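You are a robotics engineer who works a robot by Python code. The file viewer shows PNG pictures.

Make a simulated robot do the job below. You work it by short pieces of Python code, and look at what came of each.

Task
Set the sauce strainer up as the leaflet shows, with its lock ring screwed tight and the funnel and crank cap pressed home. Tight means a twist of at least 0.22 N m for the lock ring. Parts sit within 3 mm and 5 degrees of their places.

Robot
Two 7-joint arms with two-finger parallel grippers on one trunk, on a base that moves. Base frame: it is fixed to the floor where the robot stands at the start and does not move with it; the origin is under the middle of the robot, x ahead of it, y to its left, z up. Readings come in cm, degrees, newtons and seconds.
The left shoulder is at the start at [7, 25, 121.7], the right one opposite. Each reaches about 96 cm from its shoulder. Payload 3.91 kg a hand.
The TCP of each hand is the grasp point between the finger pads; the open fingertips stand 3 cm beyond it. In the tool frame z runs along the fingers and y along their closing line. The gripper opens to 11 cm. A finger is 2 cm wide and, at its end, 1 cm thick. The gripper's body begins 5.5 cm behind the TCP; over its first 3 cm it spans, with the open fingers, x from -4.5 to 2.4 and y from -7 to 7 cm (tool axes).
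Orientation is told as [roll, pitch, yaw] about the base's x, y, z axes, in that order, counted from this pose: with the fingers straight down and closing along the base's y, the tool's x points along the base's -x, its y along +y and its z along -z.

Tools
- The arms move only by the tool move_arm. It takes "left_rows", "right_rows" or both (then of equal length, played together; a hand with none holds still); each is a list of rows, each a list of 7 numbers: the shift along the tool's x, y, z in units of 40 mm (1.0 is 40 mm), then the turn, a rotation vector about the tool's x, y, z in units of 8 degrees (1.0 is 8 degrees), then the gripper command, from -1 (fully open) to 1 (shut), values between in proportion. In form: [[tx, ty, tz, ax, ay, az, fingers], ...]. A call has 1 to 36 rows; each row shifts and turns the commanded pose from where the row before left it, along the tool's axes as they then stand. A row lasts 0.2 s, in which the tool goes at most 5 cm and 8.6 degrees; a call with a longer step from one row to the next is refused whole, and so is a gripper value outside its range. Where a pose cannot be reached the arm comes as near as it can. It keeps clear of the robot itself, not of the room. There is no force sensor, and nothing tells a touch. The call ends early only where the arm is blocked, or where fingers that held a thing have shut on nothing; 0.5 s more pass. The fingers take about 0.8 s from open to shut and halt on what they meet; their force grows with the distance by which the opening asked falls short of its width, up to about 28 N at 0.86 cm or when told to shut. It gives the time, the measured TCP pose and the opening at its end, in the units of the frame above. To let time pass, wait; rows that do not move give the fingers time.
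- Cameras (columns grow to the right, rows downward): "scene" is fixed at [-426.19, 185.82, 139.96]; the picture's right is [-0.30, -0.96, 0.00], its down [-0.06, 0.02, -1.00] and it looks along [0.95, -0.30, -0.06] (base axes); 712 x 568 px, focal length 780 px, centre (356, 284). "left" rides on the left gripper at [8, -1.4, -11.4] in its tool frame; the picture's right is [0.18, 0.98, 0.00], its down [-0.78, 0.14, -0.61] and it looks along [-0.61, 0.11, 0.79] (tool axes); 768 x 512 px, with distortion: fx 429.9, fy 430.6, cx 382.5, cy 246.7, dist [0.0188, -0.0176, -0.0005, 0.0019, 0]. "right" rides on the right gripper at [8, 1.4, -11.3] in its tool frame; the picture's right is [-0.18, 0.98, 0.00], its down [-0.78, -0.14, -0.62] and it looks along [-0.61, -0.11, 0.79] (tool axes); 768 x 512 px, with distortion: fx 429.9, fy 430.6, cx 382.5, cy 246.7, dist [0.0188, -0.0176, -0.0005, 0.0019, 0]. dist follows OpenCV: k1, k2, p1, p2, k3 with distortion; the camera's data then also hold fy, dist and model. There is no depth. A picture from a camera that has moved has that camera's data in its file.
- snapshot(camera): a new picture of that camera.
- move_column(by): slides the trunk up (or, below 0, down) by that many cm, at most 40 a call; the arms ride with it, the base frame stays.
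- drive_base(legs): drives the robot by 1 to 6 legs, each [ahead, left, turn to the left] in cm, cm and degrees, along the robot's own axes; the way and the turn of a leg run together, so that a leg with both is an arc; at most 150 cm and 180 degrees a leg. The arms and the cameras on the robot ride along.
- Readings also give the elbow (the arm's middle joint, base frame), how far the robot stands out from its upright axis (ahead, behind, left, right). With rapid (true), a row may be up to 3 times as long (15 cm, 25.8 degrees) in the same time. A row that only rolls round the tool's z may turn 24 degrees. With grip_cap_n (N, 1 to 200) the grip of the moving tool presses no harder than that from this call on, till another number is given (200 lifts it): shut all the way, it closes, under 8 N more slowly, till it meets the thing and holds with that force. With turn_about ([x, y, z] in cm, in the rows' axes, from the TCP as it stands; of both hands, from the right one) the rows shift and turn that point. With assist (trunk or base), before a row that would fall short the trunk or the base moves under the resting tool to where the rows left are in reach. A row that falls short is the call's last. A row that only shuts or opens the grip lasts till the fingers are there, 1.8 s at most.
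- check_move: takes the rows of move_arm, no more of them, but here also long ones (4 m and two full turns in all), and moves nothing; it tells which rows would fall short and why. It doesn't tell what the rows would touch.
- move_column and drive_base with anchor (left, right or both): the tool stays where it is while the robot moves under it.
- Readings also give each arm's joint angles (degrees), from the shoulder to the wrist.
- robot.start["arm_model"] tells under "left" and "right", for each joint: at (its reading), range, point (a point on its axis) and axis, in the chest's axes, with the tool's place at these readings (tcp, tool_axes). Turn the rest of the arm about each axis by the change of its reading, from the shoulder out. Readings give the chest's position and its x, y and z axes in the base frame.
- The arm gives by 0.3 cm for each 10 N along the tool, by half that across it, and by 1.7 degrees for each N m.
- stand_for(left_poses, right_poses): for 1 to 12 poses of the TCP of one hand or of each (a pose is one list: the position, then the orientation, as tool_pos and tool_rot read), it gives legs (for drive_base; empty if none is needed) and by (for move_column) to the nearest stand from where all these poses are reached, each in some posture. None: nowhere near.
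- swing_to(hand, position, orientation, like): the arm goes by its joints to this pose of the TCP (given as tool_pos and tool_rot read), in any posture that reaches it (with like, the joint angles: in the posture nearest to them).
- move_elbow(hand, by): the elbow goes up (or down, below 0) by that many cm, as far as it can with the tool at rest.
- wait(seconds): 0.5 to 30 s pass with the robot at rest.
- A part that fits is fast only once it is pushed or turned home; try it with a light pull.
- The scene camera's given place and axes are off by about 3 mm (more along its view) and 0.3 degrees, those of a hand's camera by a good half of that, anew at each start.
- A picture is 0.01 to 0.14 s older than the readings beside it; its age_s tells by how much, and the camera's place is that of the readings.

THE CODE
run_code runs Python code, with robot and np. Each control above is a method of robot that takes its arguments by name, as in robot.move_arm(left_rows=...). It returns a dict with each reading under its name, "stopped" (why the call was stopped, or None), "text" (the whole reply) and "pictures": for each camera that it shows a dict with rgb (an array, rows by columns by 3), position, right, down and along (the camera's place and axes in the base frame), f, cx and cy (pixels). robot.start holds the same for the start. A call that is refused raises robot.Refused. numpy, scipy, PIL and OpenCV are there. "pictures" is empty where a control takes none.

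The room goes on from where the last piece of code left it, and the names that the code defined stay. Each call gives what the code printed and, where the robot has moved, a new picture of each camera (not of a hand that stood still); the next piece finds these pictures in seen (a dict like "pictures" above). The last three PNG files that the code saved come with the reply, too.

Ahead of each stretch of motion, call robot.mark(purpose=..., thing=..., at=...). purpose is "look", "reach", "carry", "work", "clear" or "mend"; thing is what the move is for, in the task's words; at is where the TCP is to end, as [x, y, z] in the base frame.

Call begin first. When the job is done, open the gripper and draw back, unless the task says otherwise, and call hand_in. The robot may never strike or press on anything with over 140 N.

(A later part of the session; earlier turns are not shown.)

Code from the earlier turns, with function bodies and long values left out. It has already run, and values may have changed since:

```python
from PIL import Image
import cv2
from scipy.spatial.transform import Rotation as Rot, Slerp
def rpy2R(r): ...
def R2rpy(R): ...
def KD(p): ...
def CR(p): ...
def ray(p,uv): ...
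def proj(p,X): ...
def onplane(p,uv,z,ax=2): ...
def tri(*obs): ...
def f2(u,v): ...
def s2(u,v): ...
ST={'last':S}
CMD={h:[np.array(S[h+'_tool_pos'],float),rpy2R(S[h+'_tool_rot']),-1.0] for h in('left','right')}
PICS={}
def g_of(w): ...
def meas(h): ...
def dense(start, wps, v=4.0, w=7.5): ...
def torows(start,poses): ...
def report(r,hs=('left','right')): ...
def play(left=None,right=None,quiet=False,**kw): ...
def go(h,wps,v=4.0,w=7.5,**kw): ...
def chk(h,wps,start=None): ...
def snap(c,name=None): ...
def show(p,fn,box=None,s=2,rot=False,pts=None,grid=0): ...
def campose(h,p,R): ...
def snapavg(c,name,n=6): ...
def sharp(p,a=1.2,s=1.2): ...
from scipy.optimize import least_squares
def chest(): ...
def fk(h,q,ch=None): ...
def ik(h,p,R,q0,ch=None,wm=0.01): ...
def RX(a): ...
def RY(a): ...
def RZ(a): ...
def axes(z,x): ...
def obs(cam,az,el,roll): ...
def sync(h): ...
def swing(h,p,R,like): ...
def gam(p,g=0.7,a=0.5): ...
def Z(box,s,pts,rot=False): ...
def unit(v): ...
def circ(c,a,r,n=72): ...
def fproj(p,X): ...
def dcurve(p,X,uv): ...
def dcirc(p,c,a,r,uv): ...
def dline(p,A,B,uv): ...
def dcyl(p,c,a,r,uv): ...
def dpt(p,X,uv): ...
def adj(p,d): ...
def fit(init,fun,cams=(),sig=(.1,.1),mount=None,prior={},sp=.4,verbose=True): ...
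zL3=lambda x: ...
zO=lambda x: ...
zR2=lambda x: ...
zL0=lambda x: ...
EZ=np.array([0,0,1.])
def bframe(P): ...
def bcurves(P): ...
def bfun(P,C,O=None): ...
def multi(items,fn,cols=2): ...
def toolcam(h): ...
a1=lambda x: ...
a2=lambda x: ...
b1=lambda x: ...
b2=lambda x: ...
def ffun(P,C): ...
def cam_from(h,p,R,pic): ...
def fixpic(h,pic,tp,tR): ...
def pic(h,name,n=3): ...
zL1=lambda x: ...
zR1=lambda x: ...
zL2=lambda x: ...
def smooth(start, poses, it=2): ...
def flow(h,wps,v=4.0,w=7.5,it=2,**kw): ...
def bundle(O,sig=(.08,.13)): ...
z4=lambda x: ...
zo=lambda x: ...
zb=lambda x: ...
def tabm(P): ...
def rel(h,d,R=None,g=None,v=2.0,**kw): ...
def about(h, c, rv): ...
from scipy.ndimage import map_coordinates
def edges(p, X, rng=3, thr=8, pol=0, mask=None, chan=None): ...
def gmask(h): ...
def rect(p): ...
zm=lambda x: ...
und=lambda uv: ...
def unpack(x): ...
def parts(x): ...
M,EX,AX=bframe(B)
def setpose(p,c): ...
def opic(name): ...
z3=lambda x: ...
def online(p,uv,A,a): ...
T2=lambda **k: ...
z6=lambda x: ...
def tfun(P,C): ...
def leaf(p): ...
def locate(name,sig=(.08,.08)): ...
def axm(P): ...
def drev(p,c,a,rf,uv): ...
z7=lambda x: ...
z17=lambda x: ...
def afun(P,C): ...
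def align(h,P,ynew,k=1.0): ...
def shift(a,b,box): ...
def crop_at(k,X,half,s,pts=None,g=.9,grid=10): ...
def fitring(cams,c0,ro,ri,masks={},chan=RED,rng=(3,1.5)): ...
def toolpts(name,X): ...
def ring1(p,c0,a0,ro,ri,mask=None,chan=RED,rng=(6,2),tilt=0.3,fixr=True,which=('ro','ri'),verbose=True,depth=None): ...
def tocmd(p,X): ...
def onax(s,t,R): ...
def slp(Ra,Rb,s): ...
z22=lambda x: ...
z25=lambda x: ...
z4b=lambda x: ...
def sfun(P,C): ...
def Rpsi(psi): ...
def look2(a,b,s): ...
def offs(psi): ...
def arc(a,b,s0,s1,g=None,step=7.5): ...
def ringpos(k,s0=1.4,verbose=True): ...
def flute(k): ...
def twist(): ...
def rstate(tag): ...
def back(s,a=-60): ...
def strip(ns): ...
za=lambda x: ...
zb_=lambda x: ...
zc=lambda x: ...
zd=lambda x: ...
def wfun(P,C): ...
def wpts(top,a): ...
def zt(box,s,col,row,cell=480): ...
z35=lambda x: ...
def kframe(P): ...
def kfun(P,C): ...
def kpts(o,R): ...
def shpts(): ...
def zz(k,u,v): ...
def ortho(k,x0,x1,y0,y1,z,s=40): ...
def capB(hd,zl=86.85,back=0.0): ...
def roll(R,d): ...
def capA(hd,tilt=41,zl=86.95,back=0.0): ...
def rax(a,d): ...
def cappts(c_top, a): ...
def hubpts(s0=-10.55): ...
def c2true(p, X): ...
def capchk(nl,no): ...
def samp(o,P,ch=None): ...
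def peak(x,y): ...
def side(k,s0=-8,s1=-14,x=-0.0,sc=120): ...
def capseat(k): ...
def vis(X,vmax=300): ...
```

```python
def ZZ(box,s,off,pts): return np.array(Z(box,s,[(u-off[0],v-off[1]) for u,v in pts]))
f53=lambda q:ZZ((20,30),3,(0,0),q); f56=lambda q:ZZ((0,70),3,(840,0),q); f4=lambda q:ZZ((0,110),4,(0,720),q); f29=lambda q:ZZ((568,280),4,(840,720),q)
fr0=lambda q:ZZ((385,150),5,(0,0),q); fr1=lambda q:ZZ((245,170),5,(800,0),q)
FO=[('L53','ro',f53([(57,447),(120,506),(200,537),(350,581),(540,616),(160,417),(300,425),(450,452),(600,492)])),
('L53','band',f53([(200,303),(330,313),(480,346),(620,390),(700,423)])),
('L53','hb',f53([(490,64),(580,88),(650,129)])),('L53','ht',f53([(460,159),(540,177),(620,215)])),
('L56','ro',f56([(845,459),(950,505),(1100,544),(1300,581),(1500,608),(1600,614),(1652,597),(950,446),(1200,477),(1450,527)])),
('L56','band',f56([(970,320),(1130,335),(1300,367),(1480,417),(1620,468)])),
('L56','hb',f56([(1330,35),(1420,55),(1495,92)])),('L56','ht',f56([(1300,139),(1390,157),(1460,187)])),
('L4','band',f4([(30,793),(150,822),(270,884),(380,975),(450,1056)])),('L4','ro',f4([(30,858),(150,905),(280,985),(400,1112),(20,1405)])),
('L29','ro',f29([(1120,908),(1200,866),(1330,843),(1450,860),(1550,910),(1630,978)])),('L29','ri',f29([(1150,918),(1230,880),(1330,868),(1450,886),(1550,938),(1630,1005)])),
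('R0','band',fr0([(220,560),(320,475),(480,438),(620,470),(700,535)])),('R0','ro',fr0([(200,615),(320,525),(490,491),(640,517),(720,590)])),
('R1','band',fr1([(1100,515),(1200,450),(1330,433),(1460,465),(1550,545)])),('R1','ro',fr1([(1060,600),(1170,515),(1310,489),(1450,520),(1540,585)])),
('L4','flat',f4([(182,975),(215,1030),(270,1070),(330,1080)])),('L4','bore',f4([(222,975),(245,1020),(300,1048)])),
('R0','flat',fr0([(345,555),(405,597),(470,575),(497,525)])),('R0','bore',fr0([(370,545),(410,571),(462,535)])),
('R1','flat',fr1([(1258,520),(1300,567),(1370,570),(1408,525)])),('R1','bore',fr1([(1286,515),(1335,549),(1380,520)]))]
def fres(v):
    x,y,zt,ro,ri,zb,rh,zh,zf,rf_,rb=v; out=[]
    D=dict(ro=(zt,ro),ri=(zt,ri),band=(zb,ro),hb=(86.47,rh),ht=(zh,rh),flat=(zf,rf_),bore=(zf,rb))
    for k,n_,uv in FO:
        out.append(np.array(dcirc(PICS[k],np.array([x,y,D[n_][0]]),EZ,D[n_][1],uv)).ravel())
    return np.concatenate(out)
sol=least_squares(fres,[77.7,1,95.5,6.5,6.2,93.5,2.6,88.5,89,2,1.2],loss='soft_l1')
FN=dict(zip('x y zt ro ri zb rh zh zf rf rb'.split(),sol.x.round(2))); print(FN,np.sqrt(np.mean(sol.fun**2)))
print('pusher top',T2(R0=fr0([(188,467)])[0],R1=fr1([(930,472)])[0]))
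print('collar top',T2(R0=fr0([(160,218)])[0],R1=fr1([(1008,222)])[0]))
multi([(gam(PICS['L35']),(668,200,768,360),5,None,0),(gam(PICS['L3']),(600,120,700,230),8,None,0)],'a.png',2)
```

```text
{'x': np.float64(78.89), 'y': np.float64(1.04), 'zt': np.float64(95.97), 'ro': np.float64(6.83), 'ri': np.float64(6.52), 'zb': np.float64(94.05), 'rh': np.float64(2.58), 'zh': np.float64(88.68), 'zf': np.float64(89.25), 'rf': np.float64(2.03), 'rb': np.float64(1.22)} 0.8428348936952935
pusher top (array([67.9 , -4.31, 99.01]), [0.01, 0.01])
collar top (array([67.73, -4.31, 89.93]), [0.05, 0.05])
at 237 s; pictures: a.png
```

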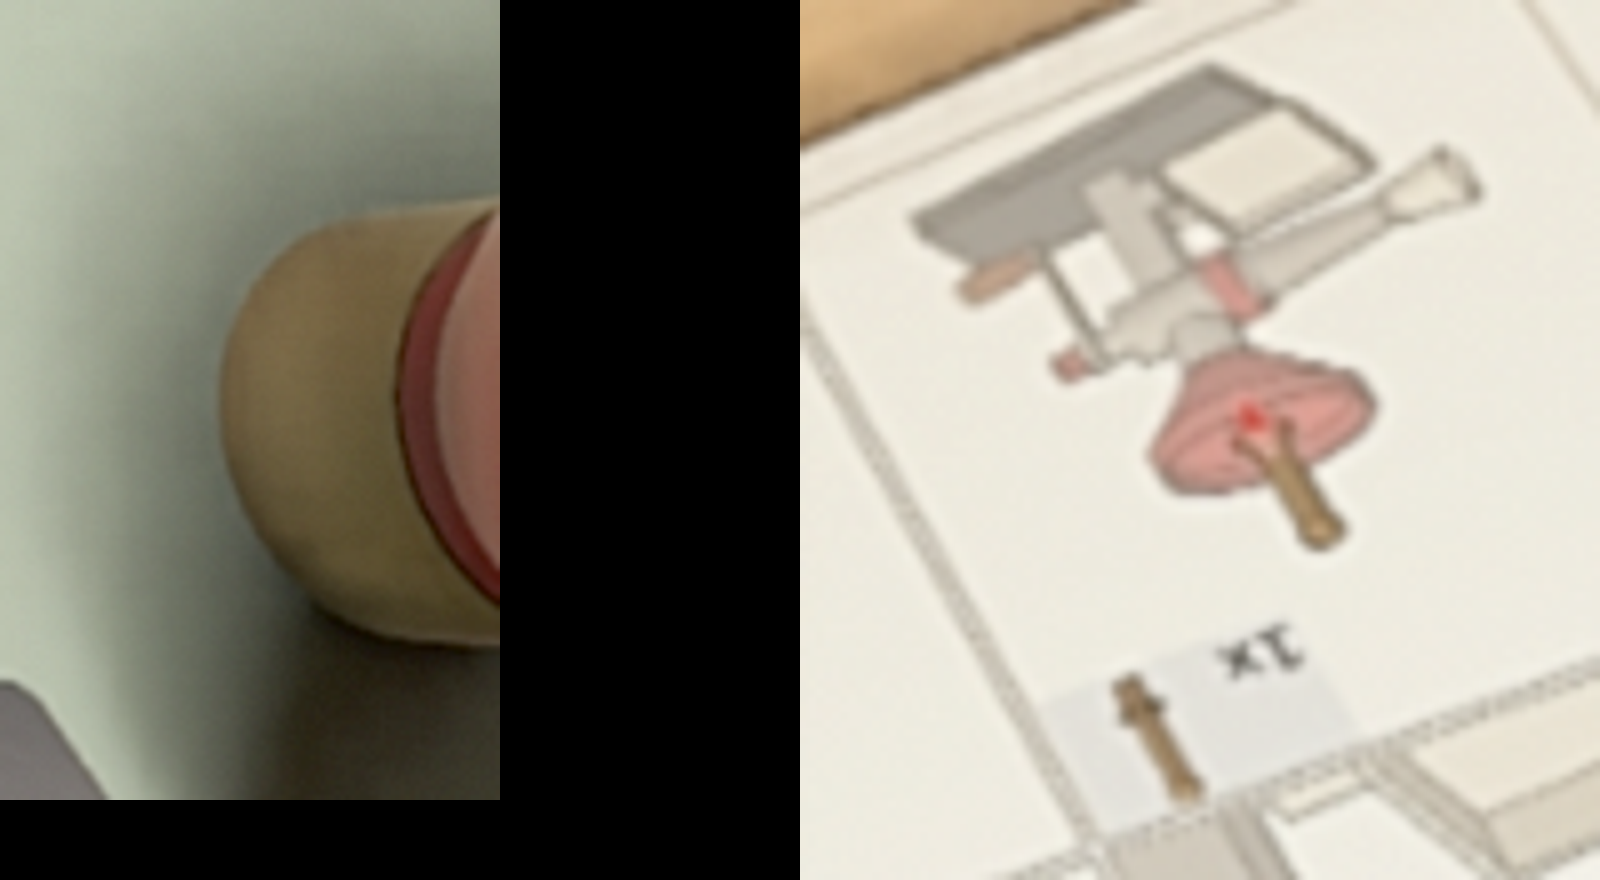

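```python
NK=M-AX*3.43; NK[2]=106.48; print(NK)
qc=np.array(ST['last']['left_joint angles'])
def hv_(a): return np.array([np.cos(np.radians(a)),np.sin(np.radians(a)),0])
def Rtilt(hd,tilt,top=True):
    hv=hv_(hd); t=np.radians(tilt); x=hv*np.cos(t)+EZ*np.sin(t)
    return axes(hv*np.sin(t)-EZ*np.cos(t),x if top else -x)
def track(q,P0,Ra,P1,Rb,n=8):
    for s in np.linspace(0,1,n+1)[1:]:
        r=ik('left',P0+(P1-P0)*s,slp(Ra,Rb,s),q); q=np.array(r[0])
    return q,r[1]
fc=np.array([FN['x'],FN['y'],FN['zt']])
for top in (True,False):
  for hd,tilt in ((0,20),(0,12),(20,12),(45,8),(60,0),(90,0)):
    R=Rtilt(hd,tilt,top); pg=fc+hv_(hd+90)*6.68-EZ*1.6-R[:,2]*3
    q,e=track(qc,CMD['left'][0],CMD['left'][1],pg,R)
    pp=pg-fc+NK+EZ*7.25
    q2,e2=track(q,pg,R,pp,R)
    print(top,hd,tilt,'rot',np.degrees(Rot.from_matrix(CMD['left'][1].T@R).magnitude()).round(),q.round(),round(e,2),'|',q2.round(),round(e2,2),fk('left',q2)[2][3].round())
```

```text
[ 53.13  47.41 106.48]
True 0 20 rot 89.0 [  84.   -5.  -89.   46.   69.  -74. -126.] 0.0 | [ 103.   75.  -86.  120.   87.  -89. -135.] 0.0 [ 19.  79. 124.]
True 0 12 rot 88.0 [  84.  -10.  -87.   33.   76.  -79. -136.] 0.0 | [ 107.   71.  -91.  114.   93.  -93. -137.] 0.0 [ 21.  78. 126.]
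True 20 12 rot 99.0 [  85.  -10.  -89.   38.   75.  -83. -111.] 0.0 | [ 111.   71.  -94.  119.   92.  -96. -113.] 0.0 [ 21.  78. 127.]
True 45 8 rot 117.0 [ 85. -13. -90.  34.  78. -87. -87.] 0.0 | [116.  69. -99. 120.  97. -99. -85.] 0.0 [ 22.  77. 128.]
True 60 0 rot 130.0 [ 85. -14. -88.  30.  84. -88. -76.] 0.0 | [115.  69. -98. 118. 105. -99. -71.] 0.0 [ 22.  77. 128.]
True 90 0 rot 155.0 [ 85. -20. -86.  23.  82. -88. -47.] 0.0 | [115.  66. -99. 120. 106. -97. -35.] 0.0 [ 24.  76. 129.]
False 0 20 rot 120.0 [  88.   -5.  -98.   46. -102.   71. -125.] 0.0 | [ 104.   75.  -87.  120.  -93.   88. -135.] 0.0 [ 19.  79. 125.]
False 0 12 rot 125.0 [  87.  -10.  -95.   33.  -97.   76. -135.] 0.0 | [ 109.   71.  -93.  114.  -86.   93. -137.] 0.0 [ 21.  78. 126.]
False 20 12 rot 109.0 [  96.  -13. -121.   38.  -72.   71. -111.] 0.0 | [ 112.   71.  -96.  119.  -88.   95. -113.] 0.0 [ 21.  78. 127.]
False 45 8 rot 93.0 [ 118.  -10. -147.   92.   57.  -21. -172.] 21.12 | [ 142.   21. -147.  144.   66.  -60. -172.] 27.16 [ 32.  54. 150.]
False 60 0 rot 89.0 [ 118.  -11. -147.   89.   73.  -19. -172.] 19.72 | [ 144.   31. -147.  144.   71.  -56. -172.] 24.73 [ 29.  60. 148.]
False 90 0 rot 74.0 [ 101.   -6. -118.   74.   90.  -59. -172.] 14.8 | [  85.   54.  -59.  132.  104. -115. -172.] 13.66 [ 32.  72. 120.]
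at 237 s; pictures: none, as the robot has not moved
```

```python
RgF=Rtilt(20,12); 
def fgrasp(fc): return fc+hv_(110)*6.66-EZ*1.45-RgF[:,2]*3
pg=fgrasp(fc); pre=pg+EZ*4.0
c0=CMD['left'][0].copy(); Rc0=CMD['left'][1].copy()
wps=[(c0-AX*3.5,None,None,2.0),(np.array([63,21,106.]),slp(Rc0,RgF,.55),None),(pre+EZ*1.5,RgF,None),(pre,RgF,None,2)]
HP=np.array([[x,y,z] for x in(-4.5,2.4) for y in(-7,7) for z in (-5.5,-8.5)]+[[11,y,-10] for y in(-5,3)]+[[0,2.5,3],[0,-2.5,3]],float)
ps=dense(CMD['left'],wps); 
print([round(float((P_[0]+HP@P_[1].T)[:,2].min()),1) for P_ in ps])
r=chk('left',wps); print(r['text'])
if 'every row is in reach' in r:
    robot.mark(purpose='clear',thing='crank cap',at=list(map(float,c0-AX*3.5)))
    go('left',[(None,None,g_of(4.0))])
    robot.mark(purpose='reach',thing='funnel',at=list(map(float,pg)))
    flow('left',wps)
    p=pic('left','L70'); o=opic('O46')
    def funpts(c,a=EZ): return np.vstack([circ(c,a,6.83,60),circ(c,a,6.52,60),circ(c-a*1.92,a,6.52,60),circ(c-a*6.72,a,2.03,24),circ(c-a*6.72,a,1.22,24)])
    show(gam(p),'a.png',box=(0,0,768,400),s=2,pts=fproj(p,funpts(fc)))
    Image.fromarray(np.hstack([side('Oc5'),side('O46')])).save('b.png')
```

```text
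[97.0, 97.0, 98.0, 99.1, 99.7, 100.1, 100.6, 101.0, 101.6, 102.1, 101.7, 101.3, 100.9, 100.6, 100.3, 100.0, 98.5]
every row is in reach
every row is in reach
t 237.8 stopped None
left [ 52.8   36.68 101.78] [-65.1 -25.6 137.9] open 3.95 err [-0.02 -0.1   0.03] [-0.38  0.09  0.48] q [117.7, 6.8, -141.3, 118.6, 73.6, -101.4, -133.9]
t 241.8 stopped None
left [ 76.19   6.82 101.59] [   0.    11.7 -159.7] open 3.95 err [ 0.16 -0.27  0.14] [-0.1   0.28  0.3 ] q [95.8, -10.7, -108.5, 38.8, 97.9, -77.9, -110.4]
at 242 s; pictures: scene, left, a.png, b.png
```

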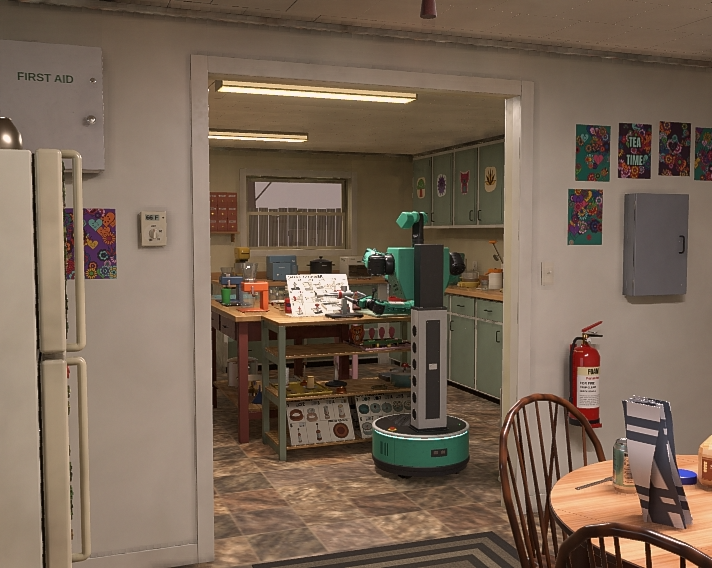

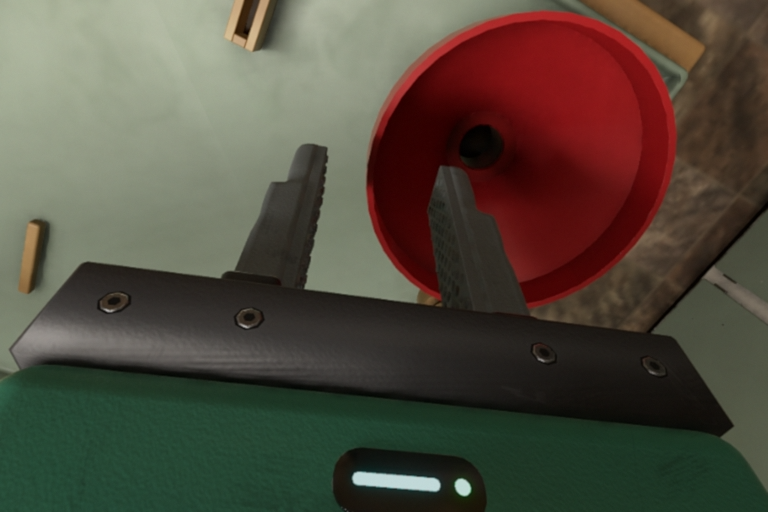

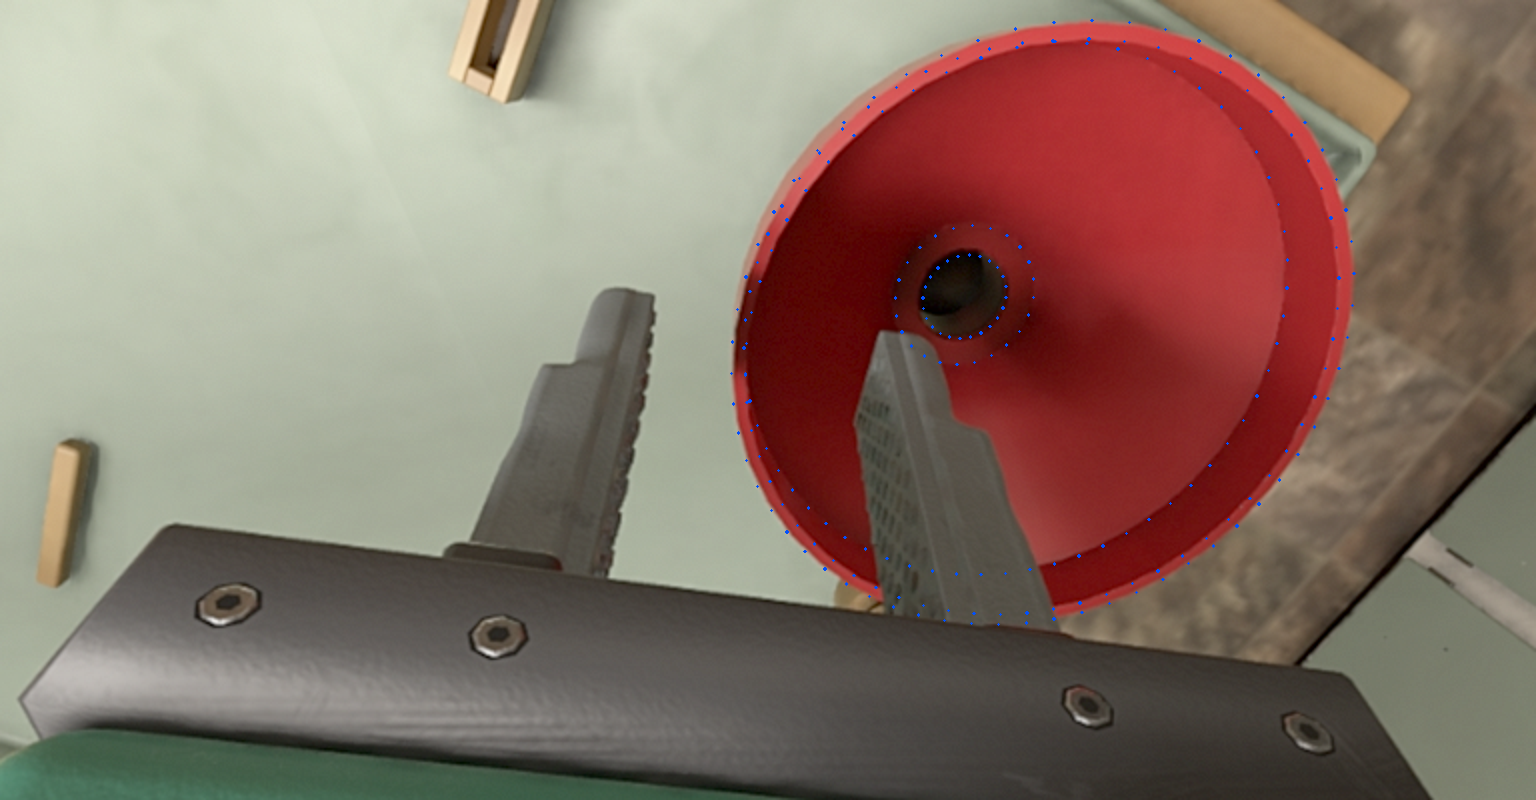

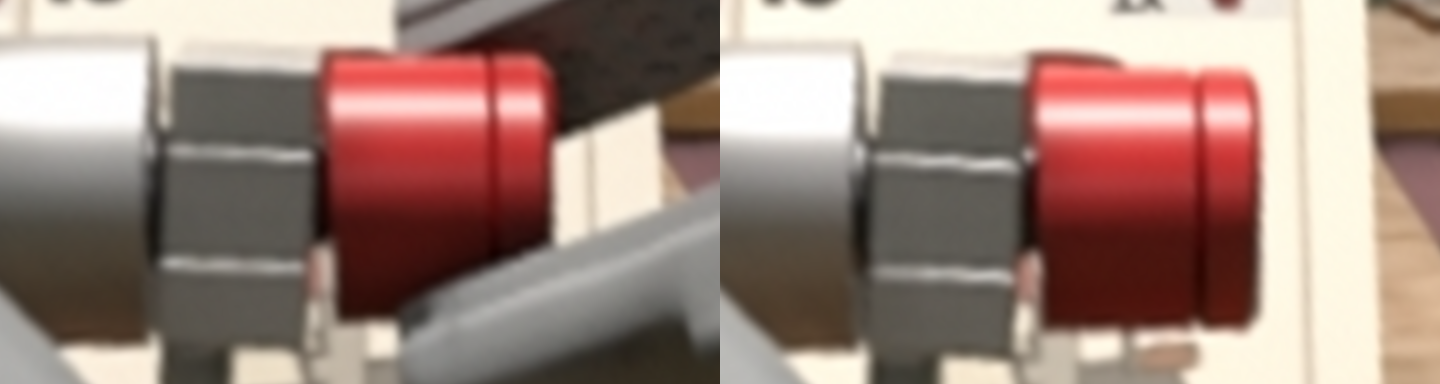

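```python
fc=np.array([78.9,1.07,95.97]); pg=fgrasp(fc)
CMD['left'][0]=p['tp'].copy();CMD['left'][1]=p['tR'].copy(); print(p['tp'])
go('left',[(pg,RgF,g_of(2.5),1.5)])
p=pic('left','L71'); print('off',RgF.T@(p['tp']-pg))
if abs((RgF.T@(p['tp']-pg))[1])<0.2:
    go('left',[(None,None,1.0)],grip_cap_n=200)
    p=pic('left','L72')
    multi([(gam(PICS[k]),(300,0,768,330),1.8,fproj(PICS[k],funpts(fc)),0) for k in('L71','L72')],'a.png',2)
```

```text
[ 76.22   6.86 101.64]
t 242.9 stopped None
left [75.91  7.19 97.46] [   0.1   12.2 -160.2] open 2.45 err [-0.13  0.07  0.01] [-0.02 -0.22 -0.22] q [93.3, -10.4, -111.3, 40.2, 97.2, -74.2, -109.3]
off [-0.03 -0.08  0.04]
t 243.5 stopped None
left [76.11  7.21 97.32] [   0.1   12.3 -160. ] open 0.24 err [ 0.07  0.09 -0.13] [ 0.01 -0.32 -0.02] q [93.3, -10.3, -111.3, 40.2, 97.1, -74.0, -109.1]
at 244 s; pictures: scene, left, a.png
```

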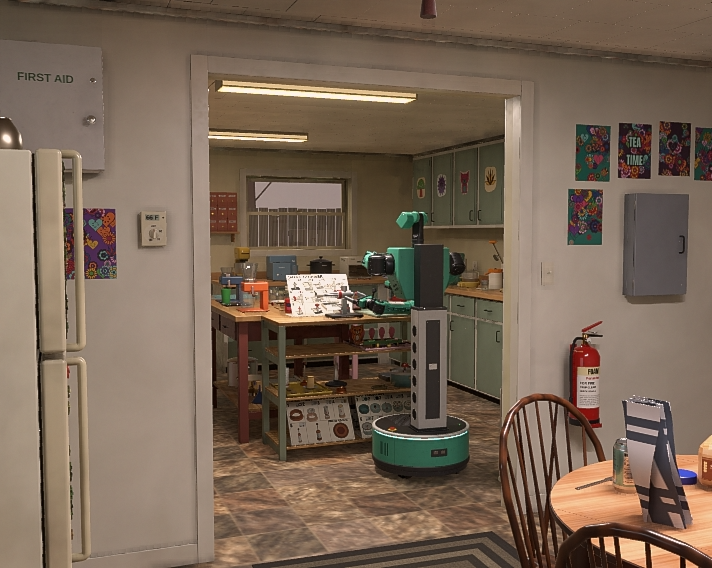

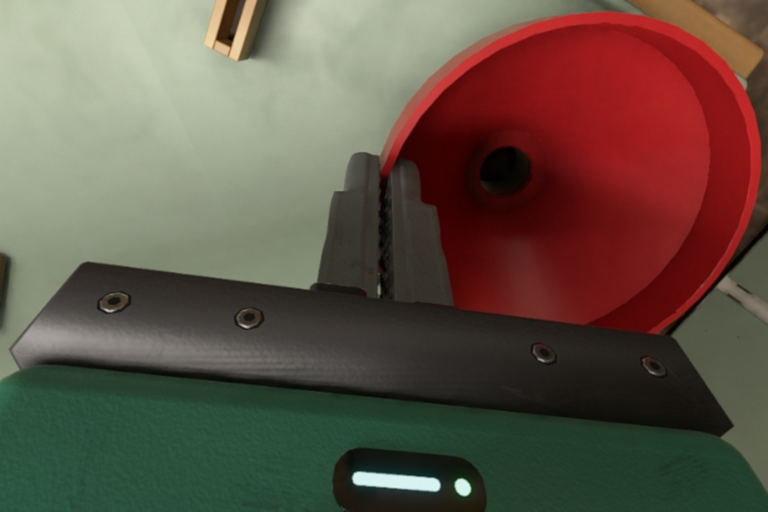

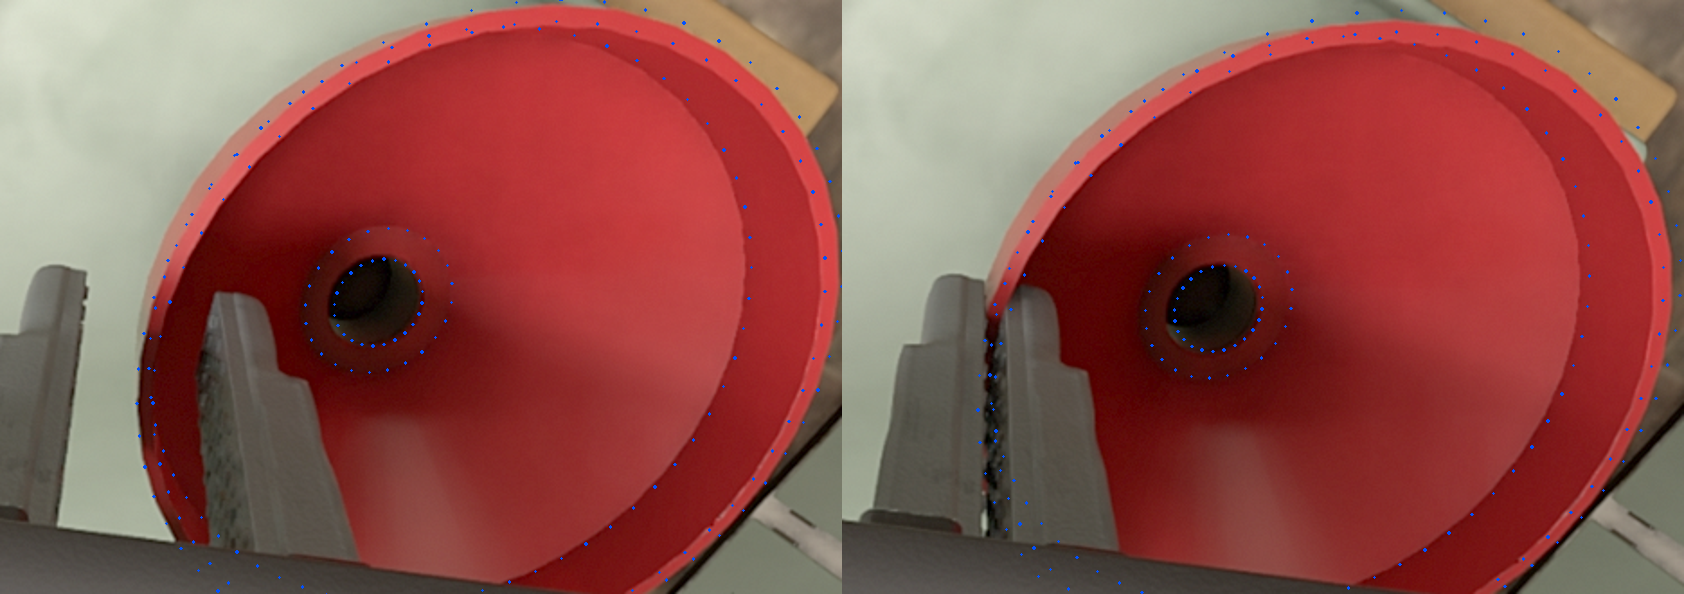

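```python
robot.mark(purpose='carry',thing='funnel',at=list(map(float,pg-fc+NK+EZ*7.3)))
go('left',[(pg+EZ*3,None,None,1.0),(pg+EZ*7,None,None,2.0)])
p=pic('left','L73')
def funfit(p,c0,a0,free=False,dims=(6.83,6.52,1.92,6.72,1.27),verbose=True):
    c=c0.copy(); a=a0.copy(); dims=np.array(dims)
    def okm(uv): return (uv[:,0]>425)&(uv[:,0]<764)&(uv[:,1]>4)&(uv[:,1]<295+(uv[:,0]-450)*0.12)&~((uv[:,0]<468)&(uv[:,1]>150))
    for rng in (9,4,2):
        E=[]
        for nm,d_,r_,thr in (('ro',0,dims[0],8),('ri',0,dims[1],3),('bore',dims[3],dims[4],3)):
            P=circ(c-a*d_,a,r_,180 if nm!='bore' else 60); uv=np.array(fproj(p,P))
            tg=np.roll(uv,-1,0)-np.roll(uv,1,0); nr=np.stack([tg[:,1],-tg[:,0]],1); nr/=np.linalg.norm(nr,axis=1)[:,None]+1e-9
            nr*=np.sign(((uv-uv.mean(0))*nr).sum(1))[:,None]
            im=np.asarray(p['rgb']).astype(float); g=im[...,0]-im[...,1] if nm!='ri' else im[...,0]
            g=cv2.GaussianBlur(g,(0,0),.8); s=np.arange(-rng,rng+.01,.25); pts=[]
            for u,n_ in zip(uv[okm(uv)],nr[okm(uv)]):
                if nm=='ro' and u[0]<600 and u[1]<150: continue
                y=np.gradient(map_coordinates(g,[u[1]+s*n_[1],u[0]+s*n_[0]],order=1,mode='nearest'))*4*(-1 if nm=='ro' else 1)
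                y=np.convolve(y,np.ones(5)/5,'same'); i=np.argmax(y)
                if y[i]>thr and 0<i<len(s)-1: pts.append(u+n_*peak(s,y))
            E.append(np.array(pts))
        b1=unit(np.cross(a,[0,1,0])); b2=np.cross(a,b1)
        def un(v):
            d=dims.copy()
            if free: d[[1,3,4]]+=v[5:8]
            return c+v[:3],unit(a+v[3]*b1+v[4]*b2),d
        def rs(v):
            c_,a_,d=un(v)
            return np.concatenate([np.ravel(dcirc(p,c_,a_,d[0],E[0])),np.ravel(dcirc(p,c_,a_,d[1],E[1])),np.ravel(dcirc(p,c_-a_*d[3],a_,d[4],E[2]))])
        so=least_squares(rs,np.zeros(8 if free else 5),loss='soft_l1',f_scale=.5); c,a,dims=un(so.x)
    if verbose: print([len(e) for e in E],'rms',np.sqrt(np.mean(so.fun**2)).round(2),'c',c.round(2),'tilt',np.degrees(a[:2]).round(2),dims.round(2))
    return c,a,dims
_,_,FD=funfit(PICS['L71'],fc,EZ.astype(float),free=True)
funfit(PICS['L72'],fc,EZ.astype(float),dims=FD)
c_,a_,_=funfit(p,fc+EZ*7,EZ.astype(float),dims=FD)
show(gam(p),'a.png',box=(300,0,768,350),s=2.5 if False else 2,pts=fproj(p,funpts(c_,a_)))
```

```text
t 245.1 stopped None
left [ 75.93   7.27 104.43] [  -0.1   12.1 -160.1] open 0.23 err [-0.11  0.15 -0.02] [ 0.13 -0.06 -0.08] q [98.1, -9.4, -107.1, 41.0, 97.6, -79.8, -110.3]
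[56, 93, 61] rms 0.34 c [78.86  1.04 95.88] tilt [0.11 0.34] [6.83 6.51 1.92 7.07 1.29]
[65, 91, 61] rms 0.35 c [78.73  1.1  95.87] tilt [-0.32  0.7 ] [6.83 6.51 1.92 7.07 1.29]
[65, 86, 51] rms 0.46 c [ 78.48   1.15 102.7 ] tilt [-0.18 -0.92] [6.83 6.51 1.92 7.07 1.29]
at 245 s; pictures: scene, left, a.png
```

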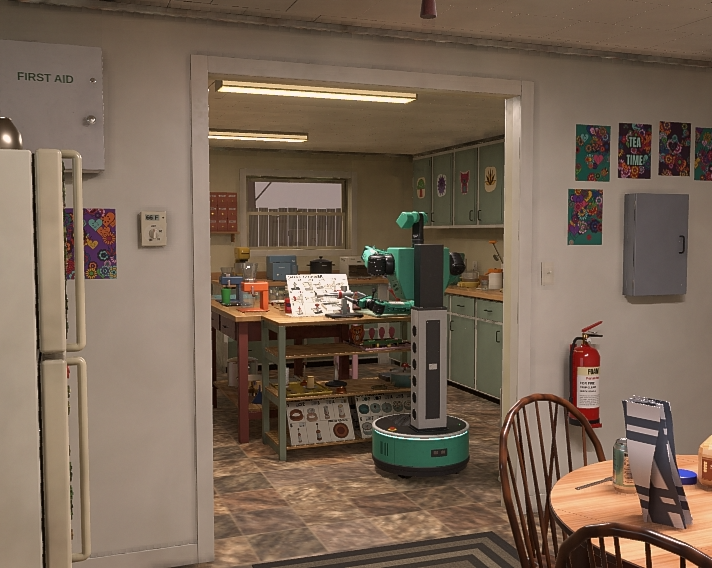

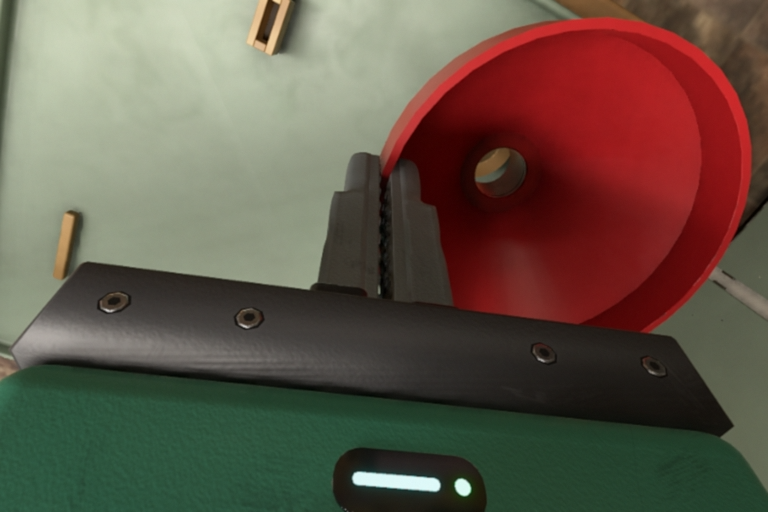

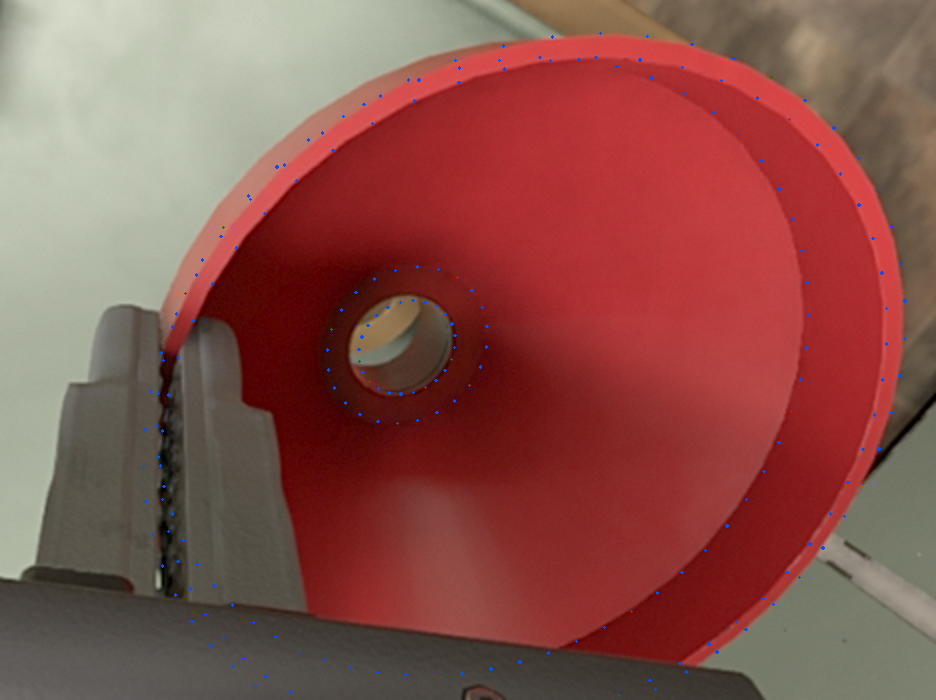

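```python
f_c=p['tR'].T@(c_-p['tp']); f_a=p['tR'].T@a_
def level(R,a_tool):
    a=R@a_tool; return Rot.from_rotvec(np.cross(a,EZ)).as_matrix()@R
RpF=level(RgF,f_a); pp=NK+EZ*(9.45+1.5)-RpF@f_c; print(pp)
wps=[(np.array([70,20,114.]),RpF,None,3.0),(np.array([57,42,121.5]),RpF,None,3.5),(pp+EZ*1.5,RpF,None,3),(pp,RpF,None,1.0)]
r=chk('left',wps); print(r['text'])
if 'every row is in reach' in r:
    flow('left',wps)
    p=pic('left','L74'); o=opic('O47'); o=PICS['O47']
    c_,a_,_=funfit(p,p['tp']+p['tR']@f_c,p['tR']@f_a,dims=FD)
    print('tip-neck',c_-a_*9.4-NK, ST['last']['left_elbow'])
    P3=np.vstack([circ(NK,EZ,2.11,24),circ(c_-a_*9.4,a_,1.5,24),circ(c_-a_*7.2,a_,2.45,24)])
    show(gam(o),'a.png',box=(470,0,630,110),s=8,pts=fproj(o,P3))
```

```text
[ 50.66  53.61 119.03]
every row is in reach
every row is in reach
t 250.2 stopped None
left [ 50.63  53.79 118.76] [   0.9   12.1 -159.9] open 0.23 err [-0.03  0.18 -0.27] [-0.02 -0.48 -0.08] q [127.7, 69.4, -108.5, 116.3, 98.2, -93.7, -115.0]
[64, 91, 61] rms 0.38 c [ 53.12  47.61 117.14] tilt [ 0.29 -0.34] [6.83 6.51 1.92 7.07 1.29]
tip-neck [-0.06  0.26  1.26] [19.71, 77.13, 131.01]
at 250 s; pictures: scene, left, a.png
```

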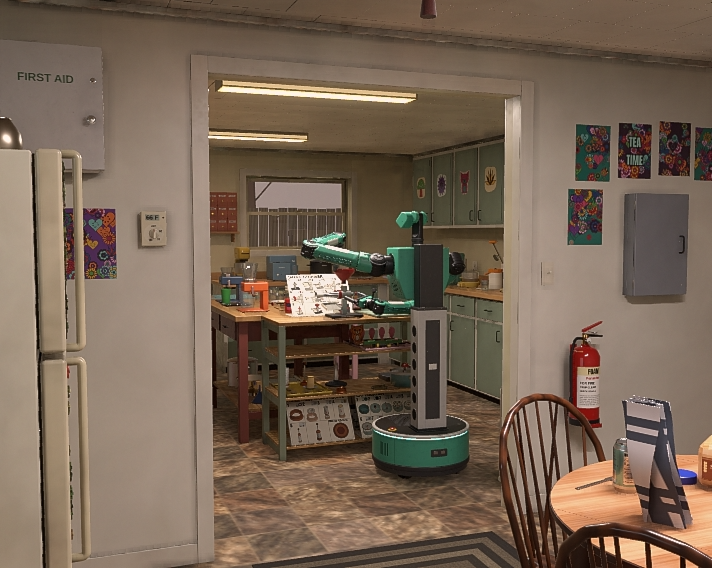

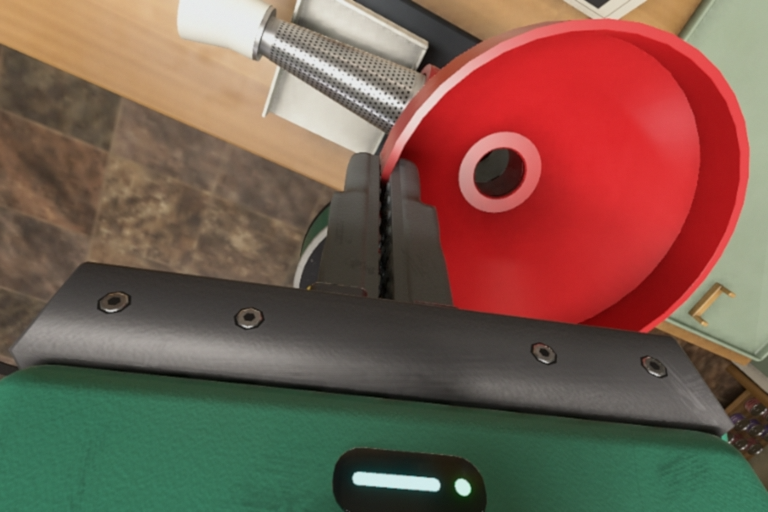

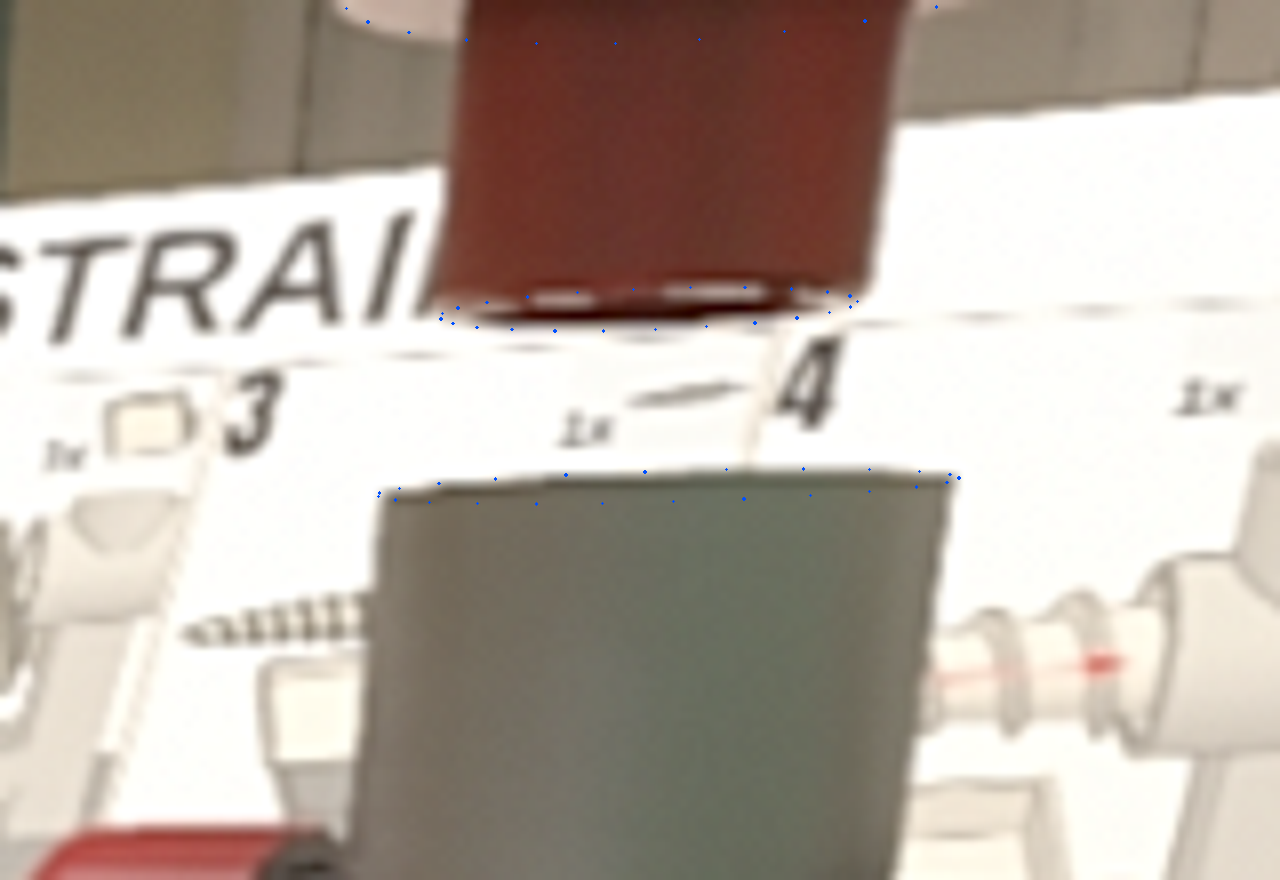

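```python
P3=np.vstack([np.array([M+AX*s for s in np.arange(2,15.5,.5)]),circ(M+AX*15.25,AX,2.1,40),circ(M+AX*10.6,AX,1.5,30)])
show(gam(p),'a.png',box=(165,0,445,160),s=6,pts=fproj(p,P3))
```

```text
at 250 s; pictures: a.png
```

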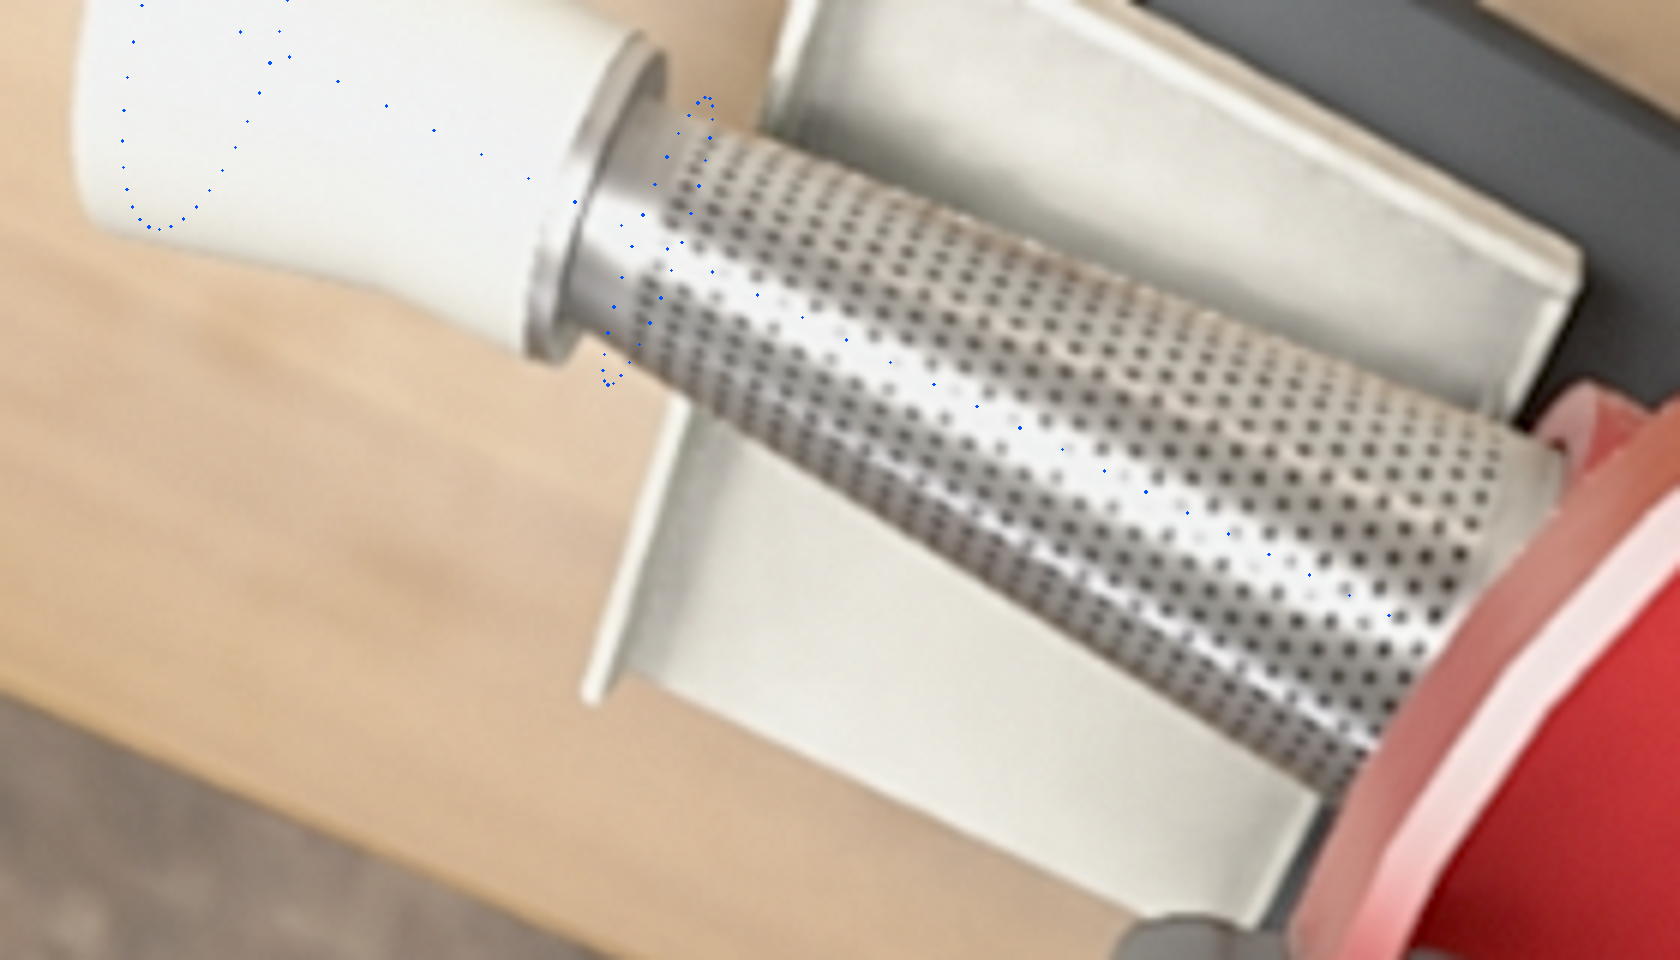

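```python
def tang(p,uv):
    d=np.array(ray(p,uv)); d=d[1] if d.ndim==2 else d; c=np.array(p['position']); n=unit(np.cross(AX,d)); n*=np.sign(n@EX)
    A=np.stack([AX,-unit(d),n],1); s,t,r=np.linalg.solve(A,c-M); return s,r
up=np.array([tang(p,u) for u in Z((165,0),6,[(700,118),(1000,232),(1500,423)])]); lo=np.array([tang(p,u) for u in Z((165,0),6,[(610,345),(900,535),(1300,785)])])
for s in (2.5,10): print(s,(np.polyval(np.polyfit(*up.T,1),s)+np.polyval(np.polyfit(*lo.T,1),s))/2)
dx=np.clip((np.polyval(np.polyfit(*up.T,1),2.5)+np.polyval(np.polyfit(*lo.T,1),2.5))/2,-.1,.1)
NKh=NK+EX*dx
CMD['left'][0]=p['tp'].copy();CMD['left'][1]=p['tR'].copy()
f_c=p['tR'].T@(c_-p['tp']); f_a=p['tR'].T@a_; RpF=level(p['tR'],f_a)
def fun_at(h): return NKh+EZ*(9.4+h)-RpF@f_c
go('left',[(fun_at(0.35),RpF,None,.5)])
def funchk(nl,no):
    global p,o,c_,a_
    p=pic('left',nl); opic(no); o=PICS[no]
    c_,a_,_=funfit(p,p['tp']+p['tR']@f_c,p['tR']@f_a,dims=FD)
    print('tip-neck',c_-a_*9.4-NKh)
    P3=np.vstack([circ(NK,EZ,2.11,24),circ(NK,EZ,1.6,24)])
    show(gam(o),'a.png',box=(470,0,630,110),s=8,pts=fproj(o,P3))
funchk('L75','O48')
```

```text
2.5 0.08509481397131102
10 0.07114654107963225
t 251.1 stopped None
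left [ 50.81  53.49 117.9 ] [   0.9   12.1 -159.9] open 0.23 err [ 0.06 -0.16  0.08] [0.3  0.26 0.04] q [126.8, 69.4, -108.8, 116.7, 97.4, -92.8, -114.6]
[64, 91, 61] rms 0.39 c [ 53.26  47.34 116.27] tilt [ 0.32 -0.33] [6.83 6.51 1.92 7.07 1.29]
tip-neck [-0.01 -0.02  0.39]
at 251 s; pictures: scene, left, a.png
```

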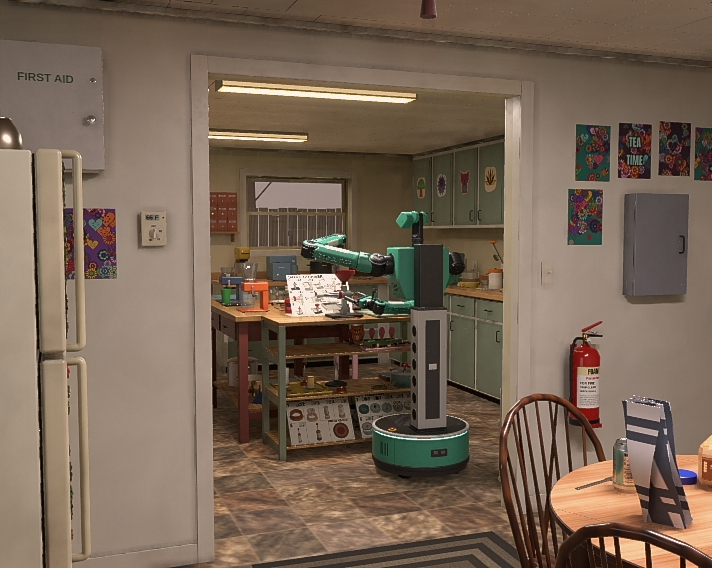

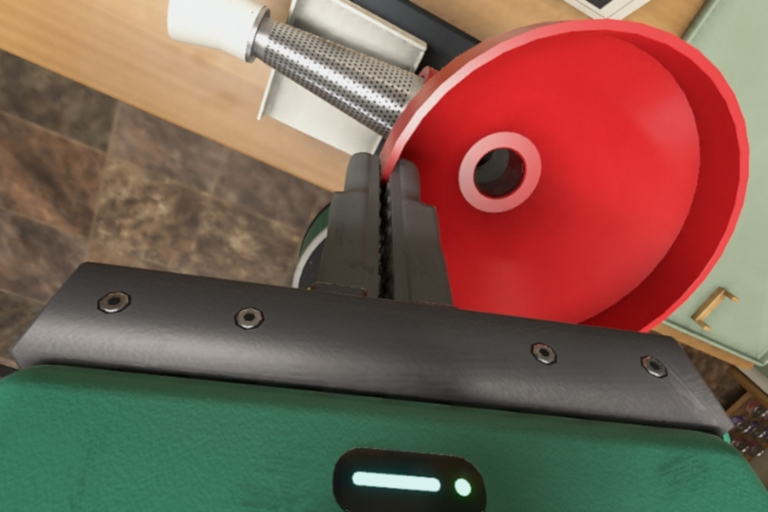

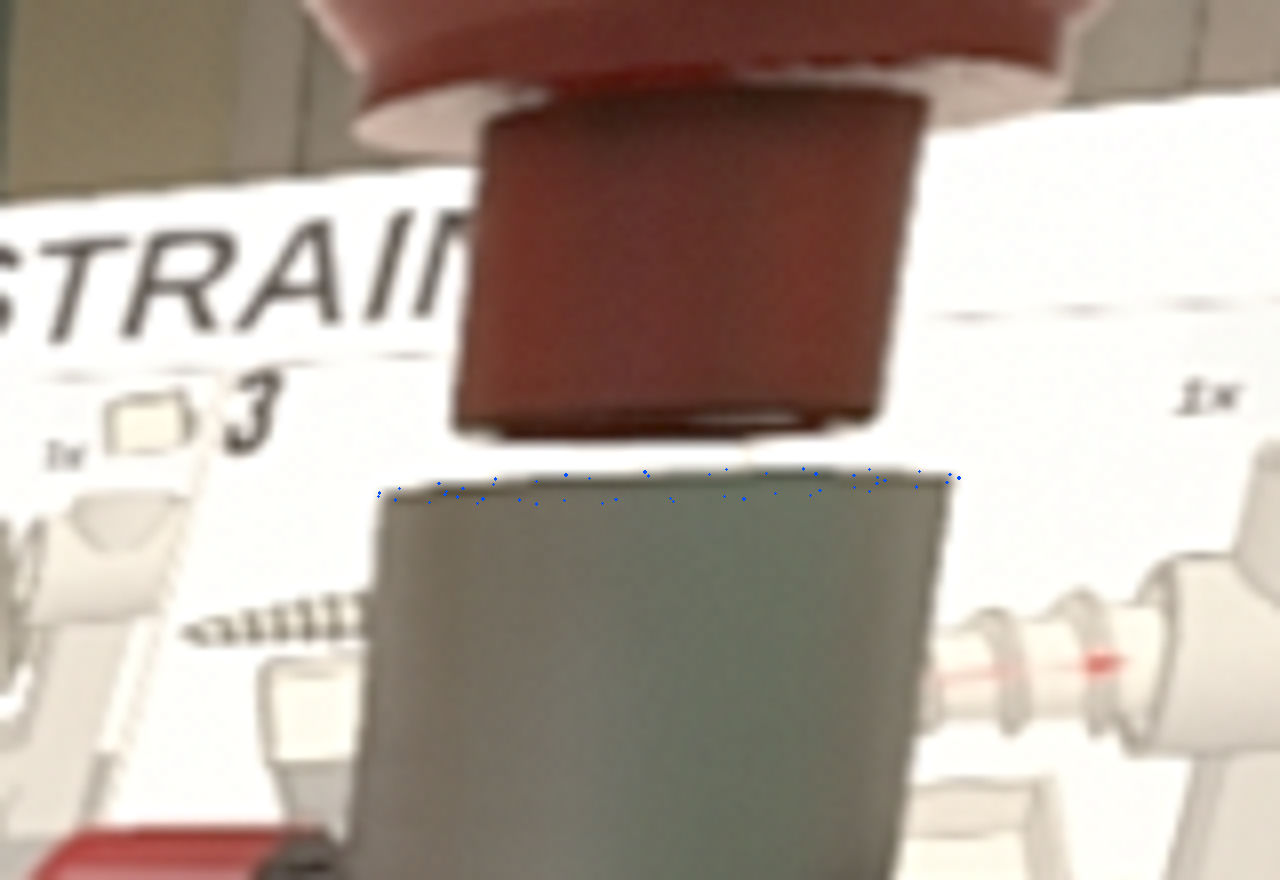

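```python
go('left',[(CMD['left'][0]-EZ*0.9,None,None,.45)])
funchk('L76','O49')
if np.degrees(np.linalg.norm(a_[:2]))<1.3 and (c_-a_*9.4-NKh)[2]<-0.35:
    go('left',[(CMD['left'][0]-EZ*1.6,None,None,.55)])
    funchk('L77','O50')
```

```text
t 251.7 stopped None
left [ 50.63  53.56 116.89] [   1.1   12.1 -160.1] open 0.23 err [-0.12 -0.09 -0.03] [ 0.12  0.2  -0.2 ] q [125.9, 70.1, -109.0, 117.5, 96.6, -92.0, -114.4]
[64, 91, 61] rms 0.37 c [ 53.12  47.39 115.34] tilt [0.15 0.03] [6.83 6.51 1.92 7.07 1.29]
tip-neck [-0.12 -0.03 -0.54]
t 252.7 stopped None
left [ 50.67  53.62 115.4 ] [   1.    12.1 -160. ] open 0.23 err [-0.08 -0.03  0.08] [ 0.21  0.23 -0.08] q [124.4, 70.5, -109.4, 118.3, 95.1, -90.6, -114.1]
[64, 91, 61] rms 0.34 c [ 53.2   47.42 113.81] tilt [ 0.12 -0.1 ] [6.83 6.51 1.92 7.07 1.29]
tip-neck [-0.04  0.03 -2.07]
at 253 s; pictures: scene, left, a.png
```

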